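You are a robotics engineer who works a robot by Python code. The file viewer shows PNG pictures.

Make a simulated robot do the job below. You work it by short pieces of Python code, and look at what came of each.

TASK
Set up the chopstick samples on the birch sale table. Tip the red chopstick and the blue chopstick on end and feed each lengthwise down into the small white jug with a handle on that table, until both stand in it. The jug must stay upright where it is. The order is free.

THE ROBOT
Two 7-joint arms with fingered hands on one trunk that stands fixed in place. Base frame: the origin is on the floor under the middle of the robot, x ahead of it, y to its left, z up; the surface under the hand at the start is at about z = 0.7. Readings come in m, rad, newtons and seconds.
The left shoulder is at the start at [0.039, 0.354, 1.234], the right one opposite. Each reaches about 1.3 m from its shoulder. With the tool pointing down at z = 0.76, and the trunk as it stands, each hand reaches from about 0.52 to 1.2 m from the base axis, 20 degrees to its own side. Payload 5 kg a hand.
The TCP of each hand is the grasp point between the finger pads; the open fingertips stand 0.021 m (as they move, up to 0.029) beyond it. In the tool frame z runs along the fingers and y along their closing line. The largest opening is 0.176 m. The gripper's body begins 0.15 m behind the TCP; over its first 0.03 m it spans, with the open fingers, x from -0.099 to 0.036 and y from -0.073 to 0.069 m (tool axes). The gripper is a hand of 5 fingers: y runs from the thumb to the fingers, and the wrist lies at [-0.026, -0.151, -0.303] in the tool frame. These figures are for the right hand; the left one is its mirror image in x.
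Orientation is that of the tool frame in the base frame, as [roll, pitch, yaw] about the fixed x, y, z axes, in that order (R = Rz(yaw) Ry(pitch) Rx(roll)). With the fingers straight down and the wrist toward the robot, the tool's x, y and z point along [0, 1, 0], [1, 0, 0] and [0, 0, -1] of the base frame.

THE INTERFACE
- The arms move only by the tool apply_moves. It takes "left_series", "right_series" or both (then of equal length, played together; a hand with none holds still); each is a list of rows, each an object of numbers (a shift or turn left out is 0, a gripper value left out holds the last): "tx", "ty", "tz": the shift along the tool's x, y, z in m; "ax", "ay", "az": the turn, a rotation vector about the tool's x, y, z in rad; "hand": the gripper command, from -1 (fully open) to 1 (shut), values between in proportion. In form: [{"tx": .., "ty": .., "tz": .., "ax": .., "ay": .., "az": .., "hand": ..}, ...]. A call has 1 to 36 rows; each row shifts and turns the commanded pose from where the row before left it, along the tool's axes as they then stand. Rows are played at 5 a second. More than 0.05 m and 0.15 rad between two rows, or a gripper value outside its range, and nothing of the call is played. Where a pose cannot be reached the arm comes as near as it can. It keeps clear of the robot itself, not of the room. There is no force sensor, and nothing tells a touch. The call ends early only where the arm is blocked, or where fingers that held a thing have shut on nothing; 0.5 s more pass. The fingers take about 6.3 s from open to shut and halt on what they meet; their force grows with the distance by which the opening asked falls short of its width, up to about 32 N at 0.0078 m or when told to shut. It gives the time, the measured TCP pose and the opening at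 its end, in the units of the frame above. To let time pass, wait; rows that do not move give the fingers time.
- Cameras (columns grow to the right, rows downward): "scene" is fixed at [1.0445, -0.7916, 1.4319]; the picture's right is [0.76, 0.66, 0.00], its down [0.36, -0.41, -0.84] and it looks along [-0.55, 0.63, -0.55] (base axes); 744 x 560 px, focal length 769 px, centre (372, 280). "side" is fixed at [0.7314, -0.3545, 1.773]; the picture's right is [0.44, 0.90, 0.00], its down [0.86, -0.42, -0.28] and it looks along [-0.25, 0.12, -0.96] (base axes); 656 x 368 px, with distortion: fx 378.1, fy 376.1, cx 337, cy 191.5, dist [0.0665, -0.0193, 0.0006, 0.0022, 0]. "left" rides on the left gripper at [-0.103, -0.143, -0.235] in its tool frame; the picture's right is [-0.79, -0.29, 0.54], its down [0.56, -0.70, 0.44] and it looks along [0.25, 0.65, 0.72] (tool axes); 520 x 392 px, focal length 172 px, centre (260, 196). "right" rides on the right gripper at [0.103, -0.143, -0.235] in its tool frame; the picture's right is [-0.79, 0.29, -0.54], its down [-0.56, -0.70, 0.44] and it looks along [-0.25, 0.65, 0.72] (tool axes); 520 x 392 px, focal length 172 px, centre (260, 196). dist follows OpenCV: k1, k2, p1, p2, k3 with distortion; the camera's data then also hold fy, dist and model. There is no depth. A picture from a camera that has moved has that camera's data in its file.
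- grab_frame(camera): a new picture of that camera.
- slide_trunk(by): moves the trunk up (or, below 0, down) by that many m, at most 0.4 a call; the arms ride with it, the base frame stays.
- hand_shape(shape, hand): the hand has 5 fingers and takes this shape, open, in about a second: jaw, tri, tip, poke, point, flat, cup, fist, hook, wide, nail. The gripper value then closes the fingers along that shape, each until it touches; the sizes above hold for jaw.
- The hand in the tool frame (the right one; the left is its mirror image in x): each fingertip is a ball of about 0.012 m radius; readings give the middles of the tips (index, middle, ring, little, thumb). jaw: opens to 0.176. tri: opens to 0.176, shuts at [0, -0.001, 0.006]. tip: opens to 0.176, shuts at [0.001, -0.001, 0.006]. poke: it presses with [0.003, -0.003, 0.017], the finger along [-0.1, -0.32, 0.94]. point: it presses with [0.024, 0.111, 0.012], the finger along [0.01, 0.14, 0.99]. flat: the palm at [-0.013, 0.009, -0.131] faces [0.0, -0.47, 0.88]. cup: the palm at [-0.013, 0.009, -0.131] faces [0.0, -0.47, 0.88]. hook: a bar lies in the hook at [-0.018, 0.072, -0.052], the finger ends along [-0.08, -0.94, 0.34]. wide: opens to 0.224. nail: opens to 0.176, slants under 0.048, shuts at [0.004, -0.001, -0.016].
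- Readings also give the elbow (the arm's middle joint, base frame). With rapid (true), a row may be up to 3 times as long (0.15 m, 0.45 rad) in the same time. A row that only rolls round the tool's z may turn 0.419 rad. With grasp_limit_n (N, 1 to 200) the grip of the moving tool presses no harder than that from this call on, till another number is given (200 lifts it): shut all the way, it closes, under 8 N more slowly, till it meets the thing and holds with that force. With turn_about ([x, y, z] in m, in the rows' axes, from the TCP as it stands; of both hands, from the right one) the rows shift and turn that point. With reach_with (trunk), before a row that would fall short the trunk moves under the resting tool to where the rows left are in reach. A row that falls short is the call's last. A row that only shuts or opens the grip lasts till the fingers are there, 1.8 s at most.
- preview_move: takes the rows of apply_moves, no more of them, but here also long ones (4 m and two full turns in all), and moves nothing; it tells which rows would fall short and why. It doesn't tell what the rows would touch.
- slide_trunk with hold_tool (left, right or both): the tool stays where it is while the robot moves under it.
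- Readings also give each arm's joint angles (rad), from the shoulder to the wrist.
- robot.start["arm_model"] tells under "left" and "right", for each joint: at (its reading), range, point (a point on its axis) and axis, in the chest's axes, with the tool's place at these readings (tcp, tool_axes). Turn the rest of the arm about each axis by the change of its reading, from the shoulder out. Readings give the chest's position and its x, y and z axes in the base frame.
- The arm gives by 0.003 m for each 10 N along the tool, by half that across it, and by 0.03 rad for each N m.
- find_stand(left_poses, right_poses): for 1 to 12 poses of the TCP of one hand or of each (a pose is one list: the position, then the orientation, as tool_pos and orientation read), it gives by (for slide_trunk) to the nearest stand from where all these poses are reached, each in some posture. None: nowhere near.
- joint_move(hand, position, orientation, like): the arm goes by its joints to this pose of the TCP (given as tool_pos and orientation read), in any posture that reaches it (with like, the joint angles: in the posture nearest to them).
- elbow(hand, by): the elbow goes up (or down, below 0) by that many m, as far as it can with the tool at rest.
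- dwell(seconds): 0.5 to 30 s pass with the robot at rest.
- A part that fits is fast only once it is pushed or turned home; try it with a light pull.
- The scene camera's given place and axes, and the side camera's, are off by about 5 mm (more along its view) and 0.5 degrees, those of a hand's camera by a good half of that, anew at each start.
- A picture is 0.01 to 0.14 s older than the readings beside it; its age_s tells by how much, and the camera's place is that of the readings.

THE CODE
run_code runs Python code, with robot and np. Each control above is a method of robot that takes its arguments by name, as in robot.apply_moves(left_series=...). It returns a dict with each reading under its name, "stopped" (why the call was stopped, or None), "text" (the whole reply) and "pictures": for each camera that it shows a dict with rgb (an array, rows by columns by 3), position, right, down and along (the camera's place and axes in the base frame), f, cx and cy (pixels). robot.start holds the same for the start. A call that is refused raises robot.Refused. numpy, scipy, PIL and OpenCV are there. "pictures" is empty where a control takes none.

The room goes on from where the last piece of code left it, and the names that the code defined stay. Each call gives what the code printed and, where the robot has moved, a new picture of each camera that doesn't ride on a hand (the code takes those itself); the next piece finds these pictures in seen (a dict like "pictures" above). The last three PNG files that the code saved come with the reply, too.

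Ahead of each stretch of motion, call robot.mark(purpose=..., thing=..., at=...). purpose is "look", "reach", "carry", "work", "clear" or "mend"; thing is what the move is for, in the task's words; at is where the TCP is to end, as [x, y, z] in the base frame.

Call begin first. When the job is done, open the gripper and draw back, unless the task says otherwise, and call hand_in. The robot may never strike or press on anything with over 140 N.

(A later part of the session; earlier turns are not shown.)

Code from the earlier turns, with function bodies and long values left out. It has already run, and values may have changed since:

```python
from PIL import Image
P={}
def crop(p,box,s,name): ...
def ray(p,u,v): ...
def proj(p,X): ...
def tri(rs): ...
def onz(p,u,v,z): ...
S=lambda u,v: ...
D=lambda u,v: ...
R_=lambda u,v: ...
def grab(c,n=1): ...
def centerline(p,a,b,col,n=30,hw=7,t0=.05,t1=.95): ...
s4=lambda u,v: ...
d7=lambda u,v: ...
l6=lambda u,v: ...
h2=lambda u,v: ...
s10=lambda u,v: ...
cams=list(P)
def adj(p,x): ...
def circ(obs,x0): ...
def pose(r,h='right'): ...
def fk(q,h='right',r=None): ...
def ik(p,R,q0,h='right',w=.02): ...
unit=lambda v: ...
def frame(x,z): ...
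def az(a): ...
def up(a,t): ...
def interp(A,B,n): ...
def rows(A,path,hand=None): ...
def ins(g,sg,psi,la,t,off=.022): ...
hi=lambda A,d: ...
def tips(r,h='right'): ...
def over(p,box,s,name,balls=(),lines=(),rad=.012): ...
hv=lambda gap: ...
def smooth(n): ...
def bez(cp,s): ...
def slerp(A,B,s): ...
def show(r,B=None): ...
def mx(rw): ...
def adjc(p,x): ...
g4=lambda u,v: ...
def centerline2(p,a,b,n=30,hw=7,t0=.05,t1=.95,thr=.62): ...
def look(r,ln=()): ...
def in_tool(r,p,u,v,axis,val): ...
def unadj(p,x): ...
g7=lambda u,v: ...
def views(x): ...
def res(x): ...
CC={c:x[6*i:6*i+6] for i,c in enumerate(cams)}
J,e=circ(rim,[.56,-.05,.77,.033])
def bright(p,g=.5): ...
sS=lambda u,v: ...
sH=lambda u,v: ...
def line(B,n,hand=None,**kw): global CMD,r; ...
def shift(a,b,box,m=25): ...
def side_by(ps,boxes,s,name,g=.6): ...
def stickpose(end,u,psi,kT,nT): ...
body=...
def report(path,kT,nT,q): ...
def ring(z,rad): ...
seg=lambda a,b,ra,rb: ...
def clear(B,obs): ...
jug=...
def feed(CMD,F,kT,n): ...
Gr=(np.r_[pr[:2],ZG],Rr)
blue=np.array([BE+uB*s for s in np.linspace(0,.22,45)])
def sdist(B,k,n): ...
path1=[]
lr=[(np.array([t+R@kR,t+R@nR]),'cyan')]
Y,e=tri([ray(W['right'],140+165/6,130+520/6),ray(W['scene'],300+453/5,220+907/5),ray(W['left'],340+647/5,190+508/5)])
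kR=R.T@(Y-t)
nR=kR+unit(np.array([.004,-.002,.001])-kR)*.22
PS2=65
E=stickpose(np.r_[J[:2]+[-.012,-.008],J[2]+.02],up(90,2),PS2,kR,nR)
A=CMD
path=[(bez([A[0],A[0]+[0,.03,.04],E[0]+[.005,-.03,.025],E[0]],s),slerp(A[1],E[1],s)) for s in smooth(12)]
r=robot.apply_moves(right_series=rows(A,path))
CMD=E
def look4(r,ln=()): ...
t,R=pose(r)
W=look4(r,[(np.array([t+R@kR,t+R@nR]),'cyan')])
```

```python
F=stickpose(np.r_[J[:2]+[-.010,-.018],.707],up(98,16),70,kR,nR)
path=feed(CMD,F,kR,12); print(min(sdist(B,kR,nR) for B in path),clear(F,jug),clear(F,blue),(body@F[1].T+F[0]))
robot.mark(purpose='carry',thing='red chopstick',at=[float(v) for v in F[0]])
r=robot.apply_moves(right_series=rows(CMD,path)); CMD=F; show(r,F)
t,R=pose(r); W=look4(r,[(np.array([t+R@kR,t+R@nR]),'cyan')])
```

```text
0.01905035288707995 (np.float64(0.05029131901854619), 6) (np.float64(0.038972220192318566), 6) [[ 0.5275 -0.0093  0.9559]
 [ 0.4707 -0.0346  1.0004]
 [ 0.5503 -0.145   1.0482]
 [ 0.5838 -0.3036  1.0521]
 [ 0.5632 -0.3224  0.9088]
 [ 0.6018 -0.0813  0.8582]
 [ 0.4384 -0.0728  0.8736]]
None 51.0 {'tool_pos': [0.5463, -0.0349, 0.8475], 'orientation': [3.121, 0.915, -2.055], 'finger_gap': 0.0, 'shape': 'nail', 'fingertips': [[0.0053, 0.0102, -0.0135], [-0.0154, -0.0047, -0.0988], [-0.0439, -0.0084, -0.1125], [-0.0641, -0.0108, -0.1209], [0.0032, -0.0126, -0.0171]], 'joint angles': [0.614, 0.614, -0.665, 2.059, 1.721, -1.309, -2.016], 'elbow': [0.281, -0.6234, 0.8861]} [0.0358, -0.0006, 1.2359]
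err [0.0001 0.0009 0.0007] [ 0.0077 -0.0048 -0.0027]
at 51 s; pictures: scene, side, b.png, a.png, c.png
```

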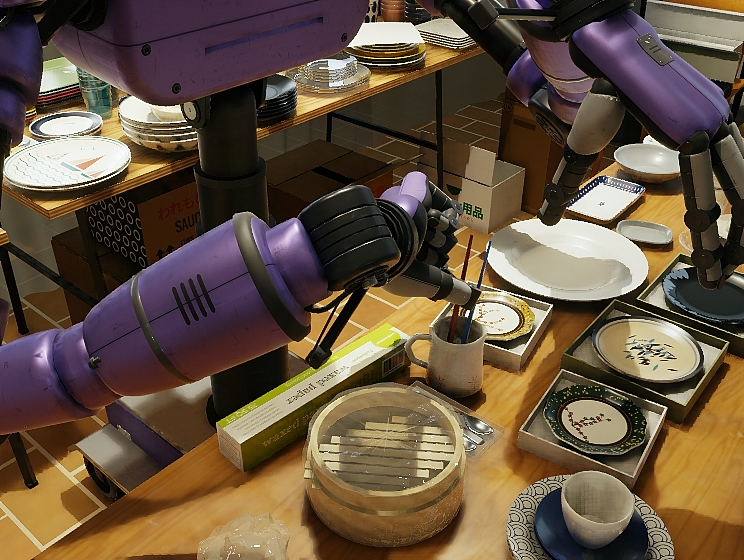

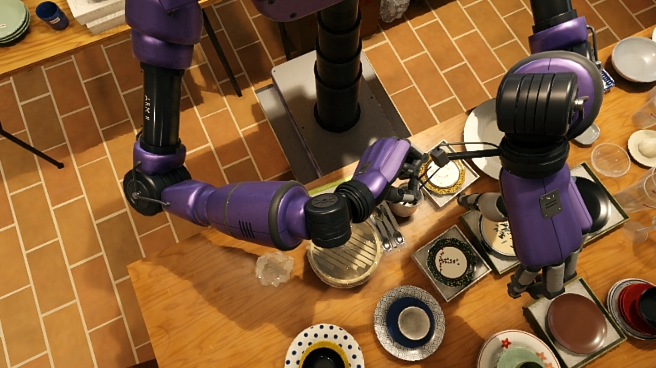

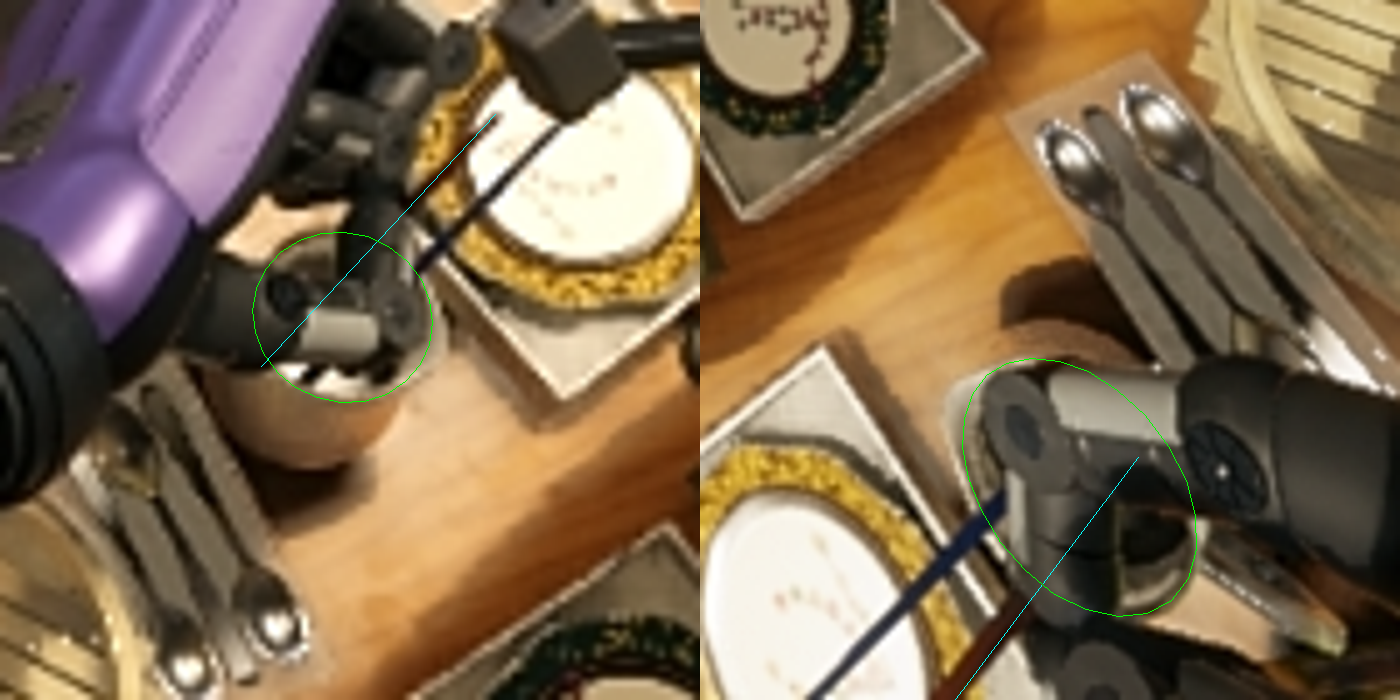

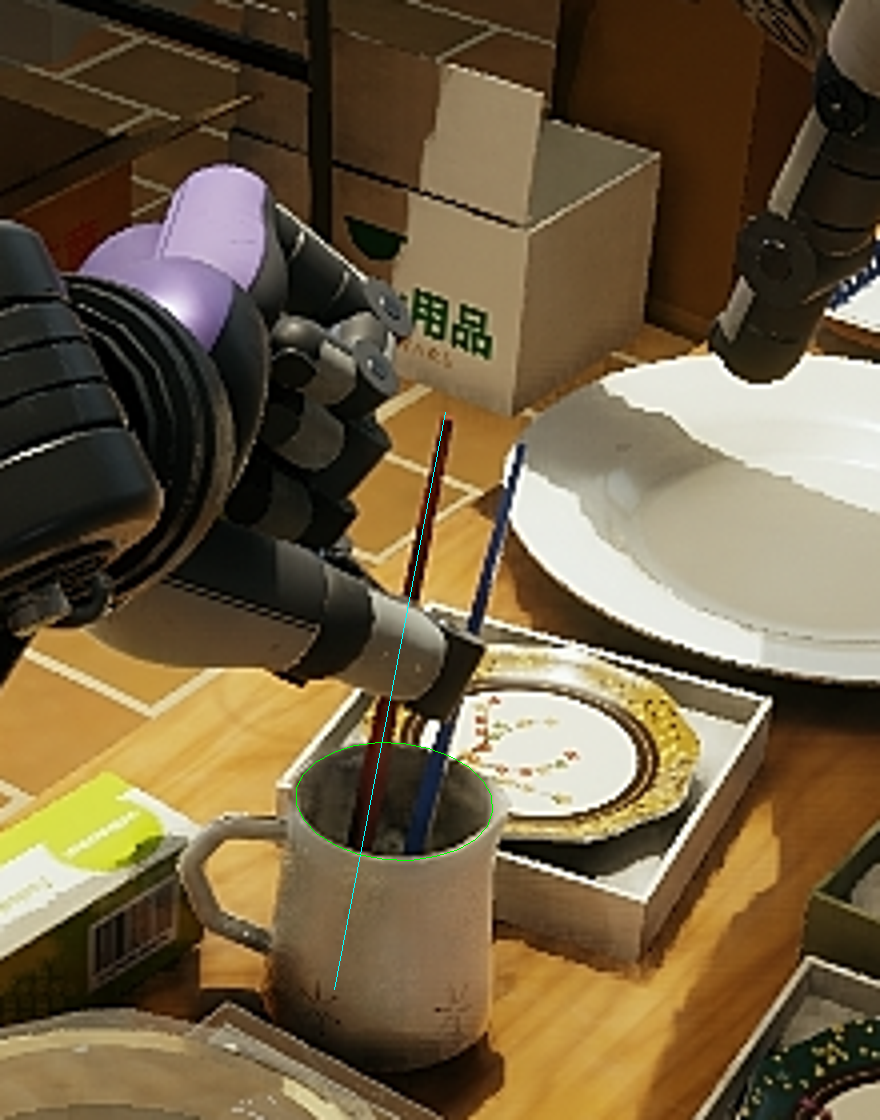

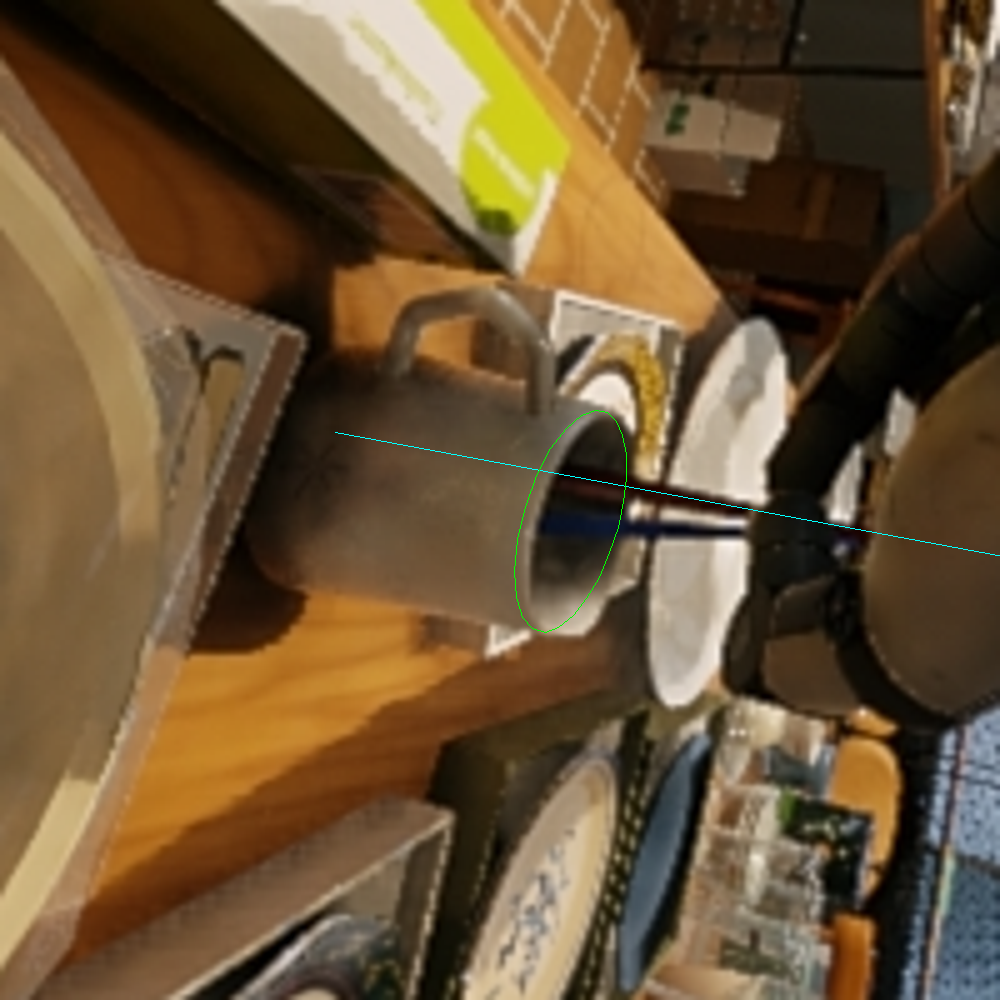

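```python
END=CMD[0]+[0,-.17,.12]
robot.mark(purpose='clear',thing='red chopstick',at=[float(v) for v in END])
r=robot.apply_moves(right_series=[{'hand':hv(.024)}]); show(r,CMD)
W=look4(r)
```

```text
None 52.5 {'tool_pos': [0.5462, -0.0347, 0.8478], 'orientation': [3.12, 0.915, -2.056], 'finger_gap': 0.0236, 'shape': 'nail', 'fingertips': [[0.0039, 0.025, -0.014], [-0.0142, -0.0071, -0.0837], [-0.0437, -0.0126, -0.0973], [-0.0629, -0.0145, -0.1072], [0.003, -0.0259, -0.0171]], 'joint angles': [0.616, 0.614, -0.665, 2.058, 1.723, -1.309, -2.014], 'elbow': [0.2815, -0.6218, 0.8875]} [0.0359, -0.0007, 1.2359]
err [0.     0.0011 0.001 ] [ 0.008  -0.0043 -0.0029]
at 52 s; pictures: scene, side, b.png, a.png, c.png
```

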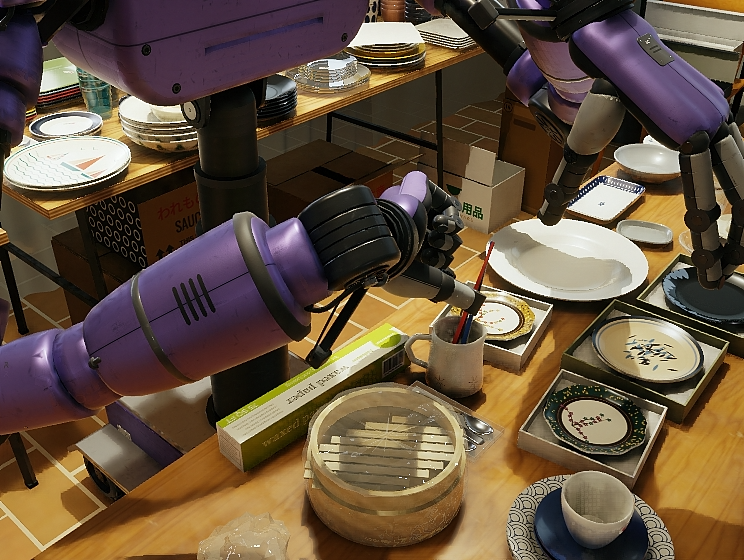

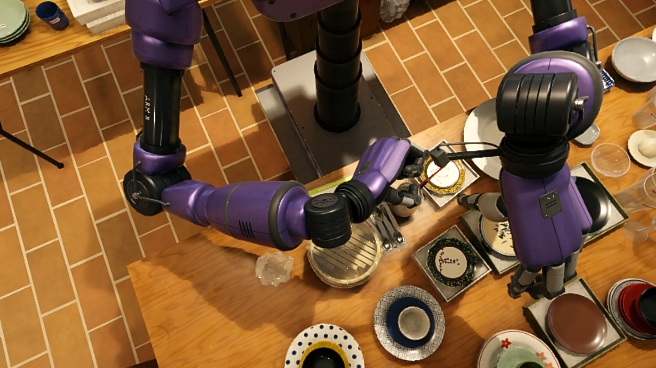

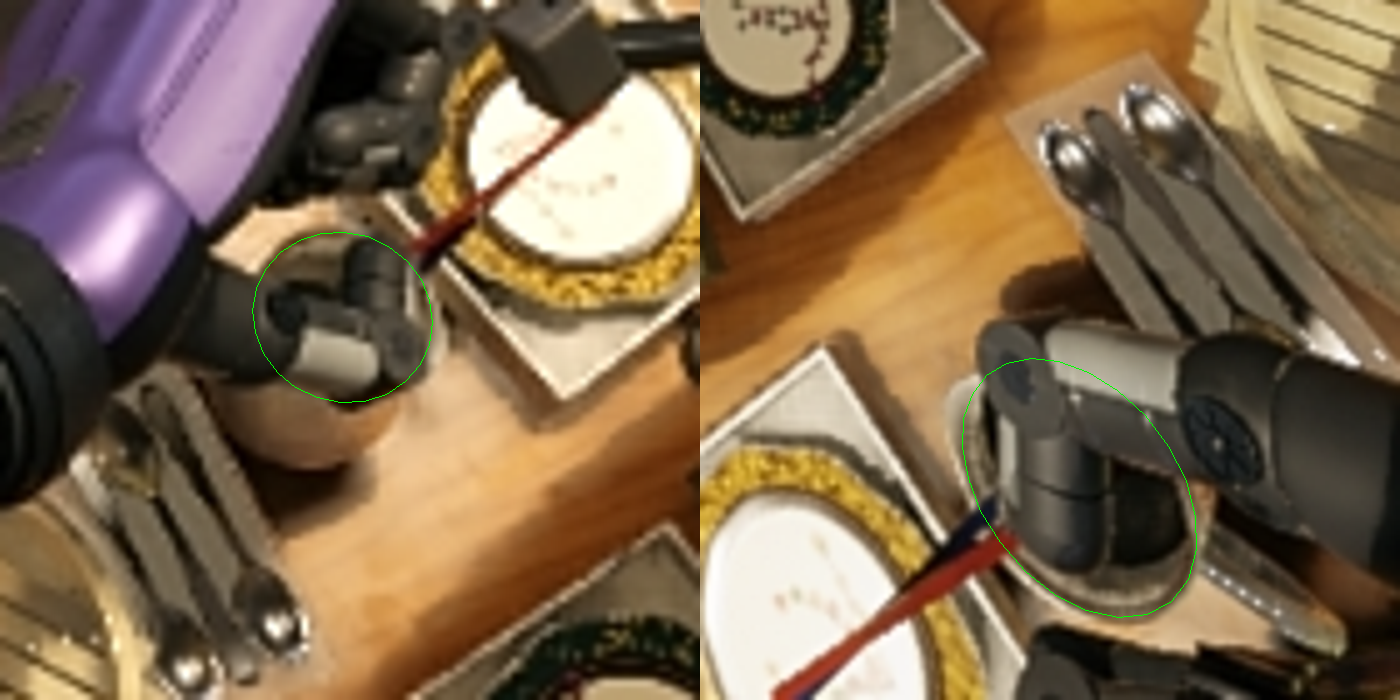

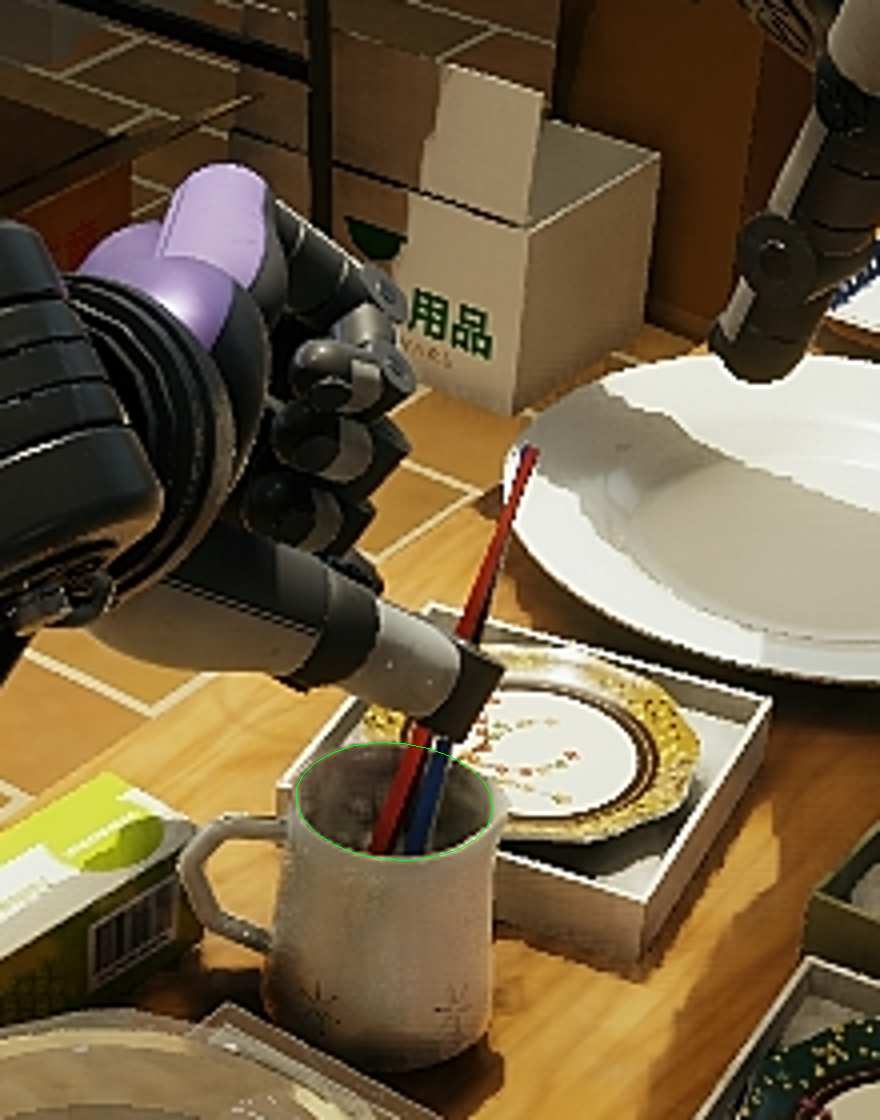

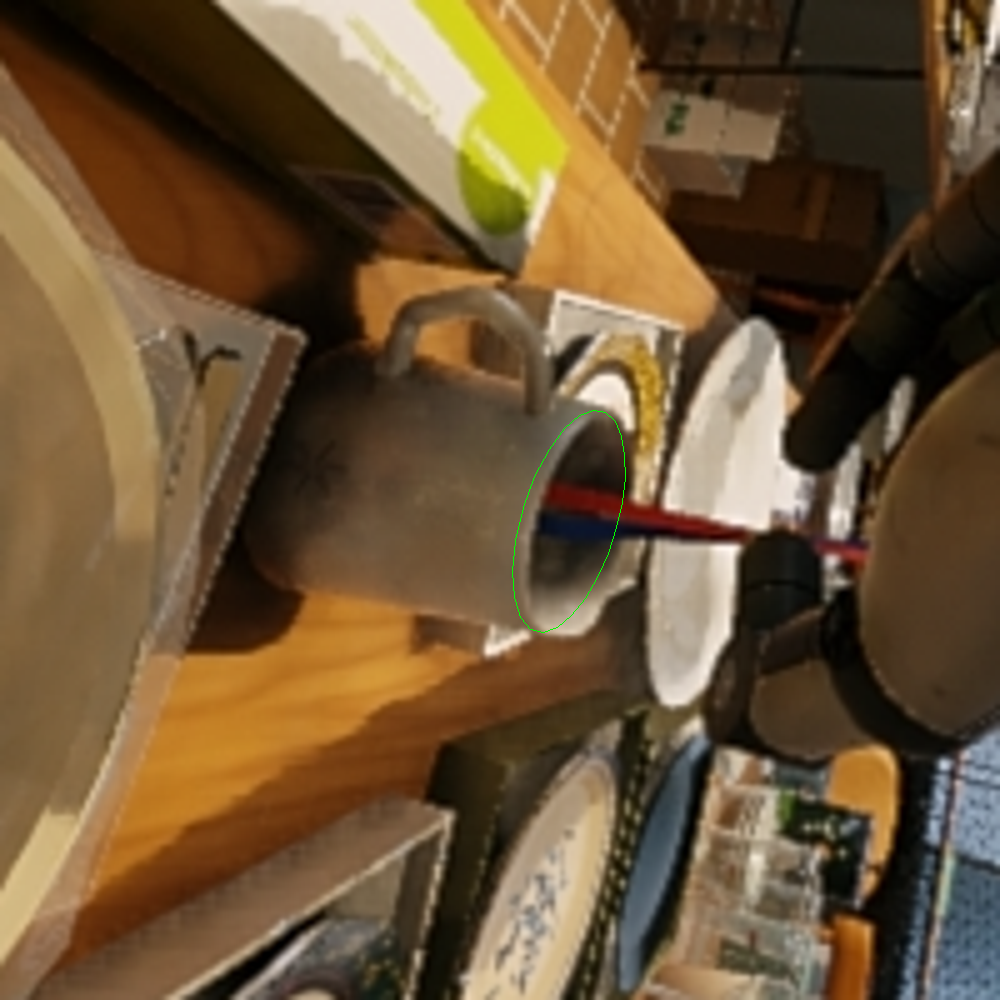

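```python
A=CMD; B=(CMD[0]+[.02,-.24,.14],slerp(CMD[1],Gr[1],.35))
robot.mark(purpose='clear',thing='red chopstick',at=[float(v) for v in B[0]])
path=[(A[0]+(B[0]-A[0])*s,slerp(A[1],B[1],s)) for s in smooth(18)]
rw=rows(A,path,[hv(.024)]*3+[-1]*15); pv=robot.preview_move(right_series=rw)['text'];print(pv,mx(rw))
if pv.startswith('every row'):
    r=robot.apply_moves(right_series=rw); CMD=B; show(r,B)
    W=look4(r)
    dif=np.abs(W['scene']['rgb'].astype(int)-P['scene']['rgb']).max(2)
    Image.fromarray(np.clip(dif*2,0,255).astype(np.uint8)).save('c.png')
```

```text
every row is in reach
right fingertips at the last pose, as now bent (base frame): [[0.542, -0.265, 1.0], [0.552, -0.31, 1.063], [0.569, -0.308, 1.09], [0.58, -0.303, 1.109], [0.575, -0.304, 0.996]] (np.float64(0.020443587731943835), np.float64(0.03577205367038837))
None 56.6 {'tool_pos': [0.5664, -0.275, 0.9868], 'orientation': [2.979, 0.59, -2.506], 'finger_gap': 0.1618, 'shape': 'nail', 'fingertips': [[0.0011, 0.1002, 0.0046], [-0.0154, -0.0059, -0.0823], [-0.0423, -0.013, -0.0964], [-0.0643, -0.0146, -0.1075], [0.0004, -0.1017, 0.0027]], 'joint angles': [0.723, 0.998, -0.4, 2.094, 2.051, -1.426, -1.578], 'elbow': [0.2362, -0.7632, 1.0281]} [0.0371, -0.0006, 1.2338]
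err [0.0002 0.0008 0.    ] [0.0072 0.0039 0.0025]
at 57 s; pictures: scene, side, b.png, a.png, c.png
```

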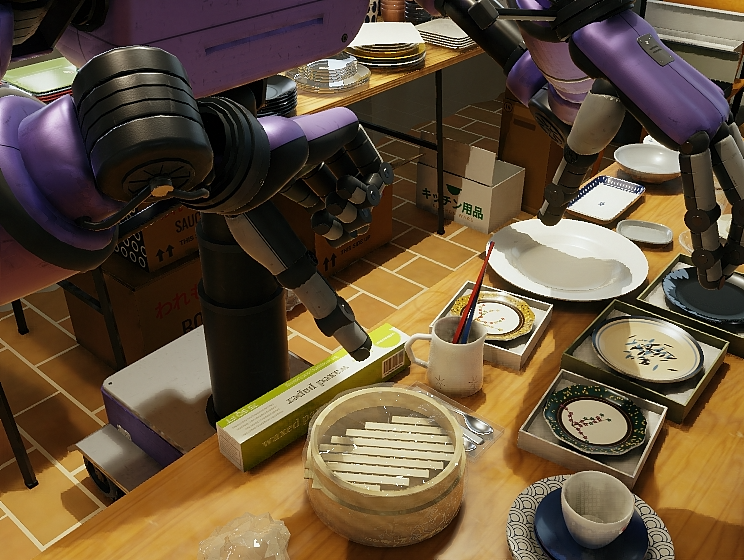

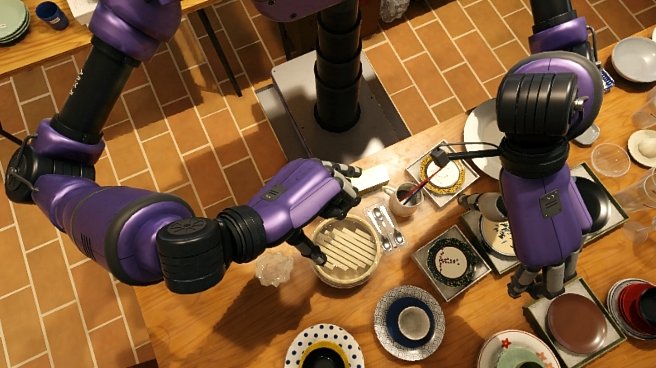

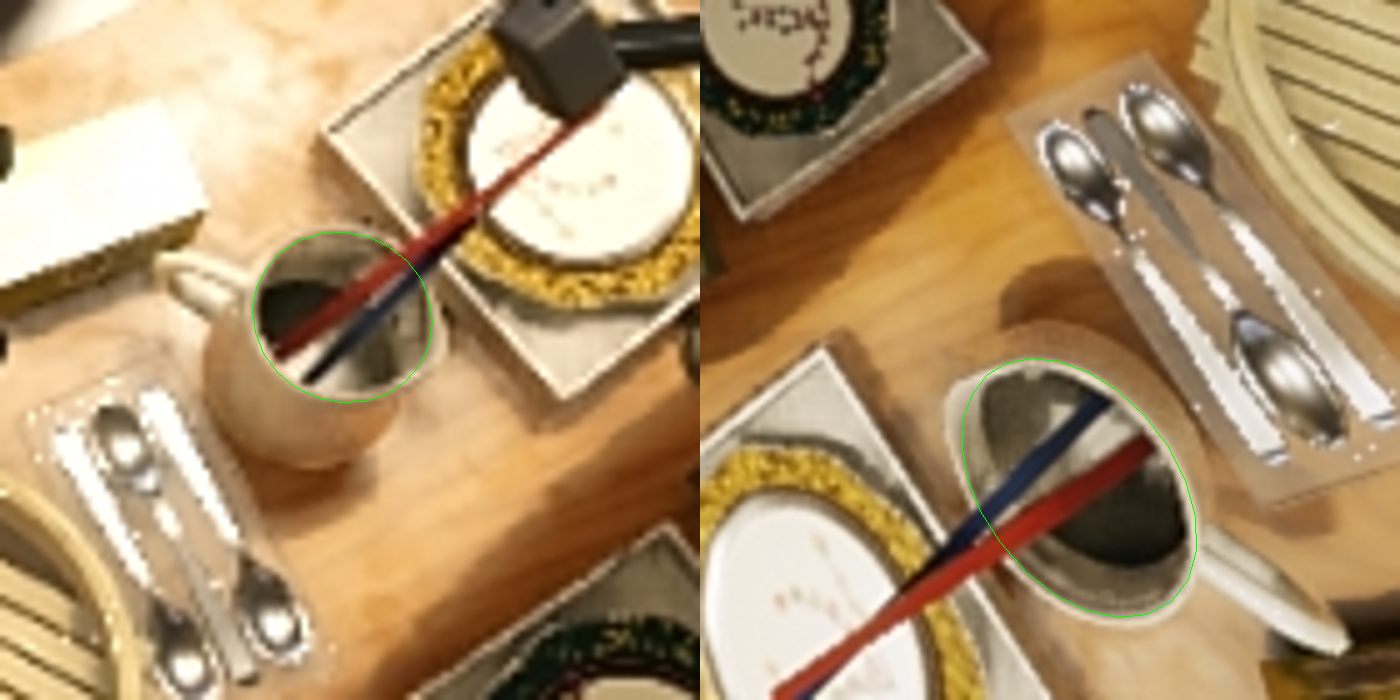

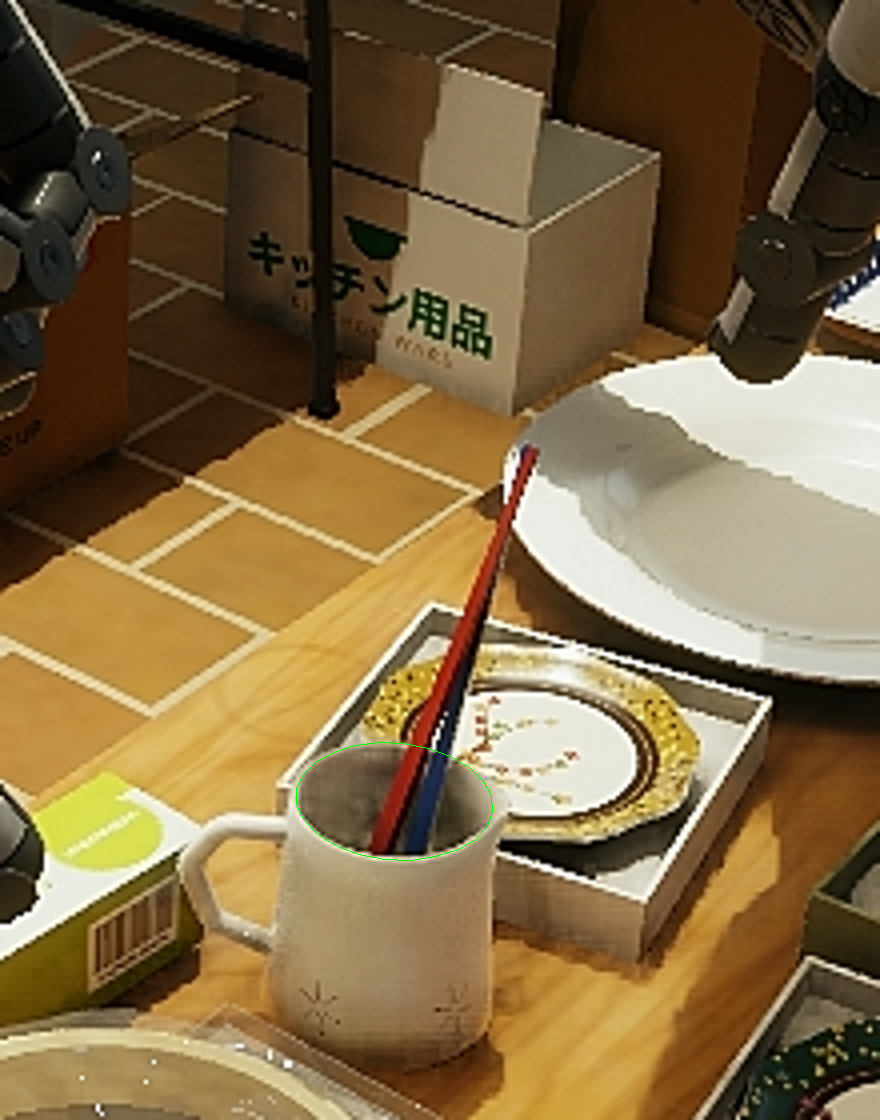

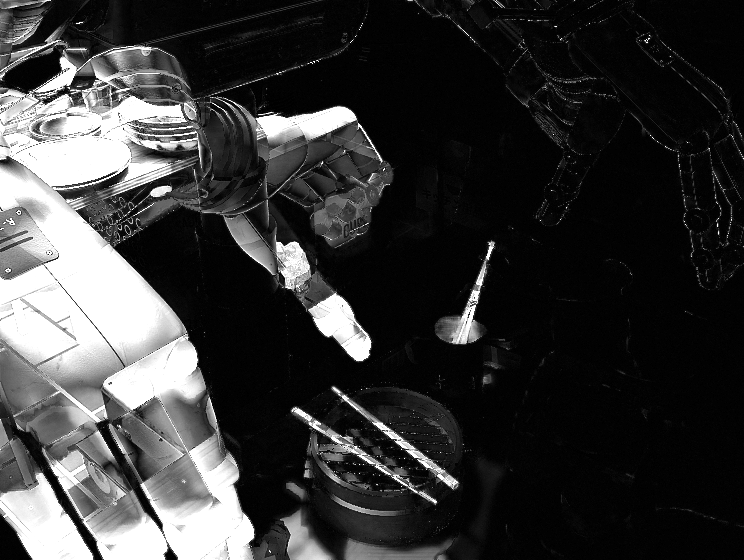

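Request:
hand_in()

```text
Handed in.
```

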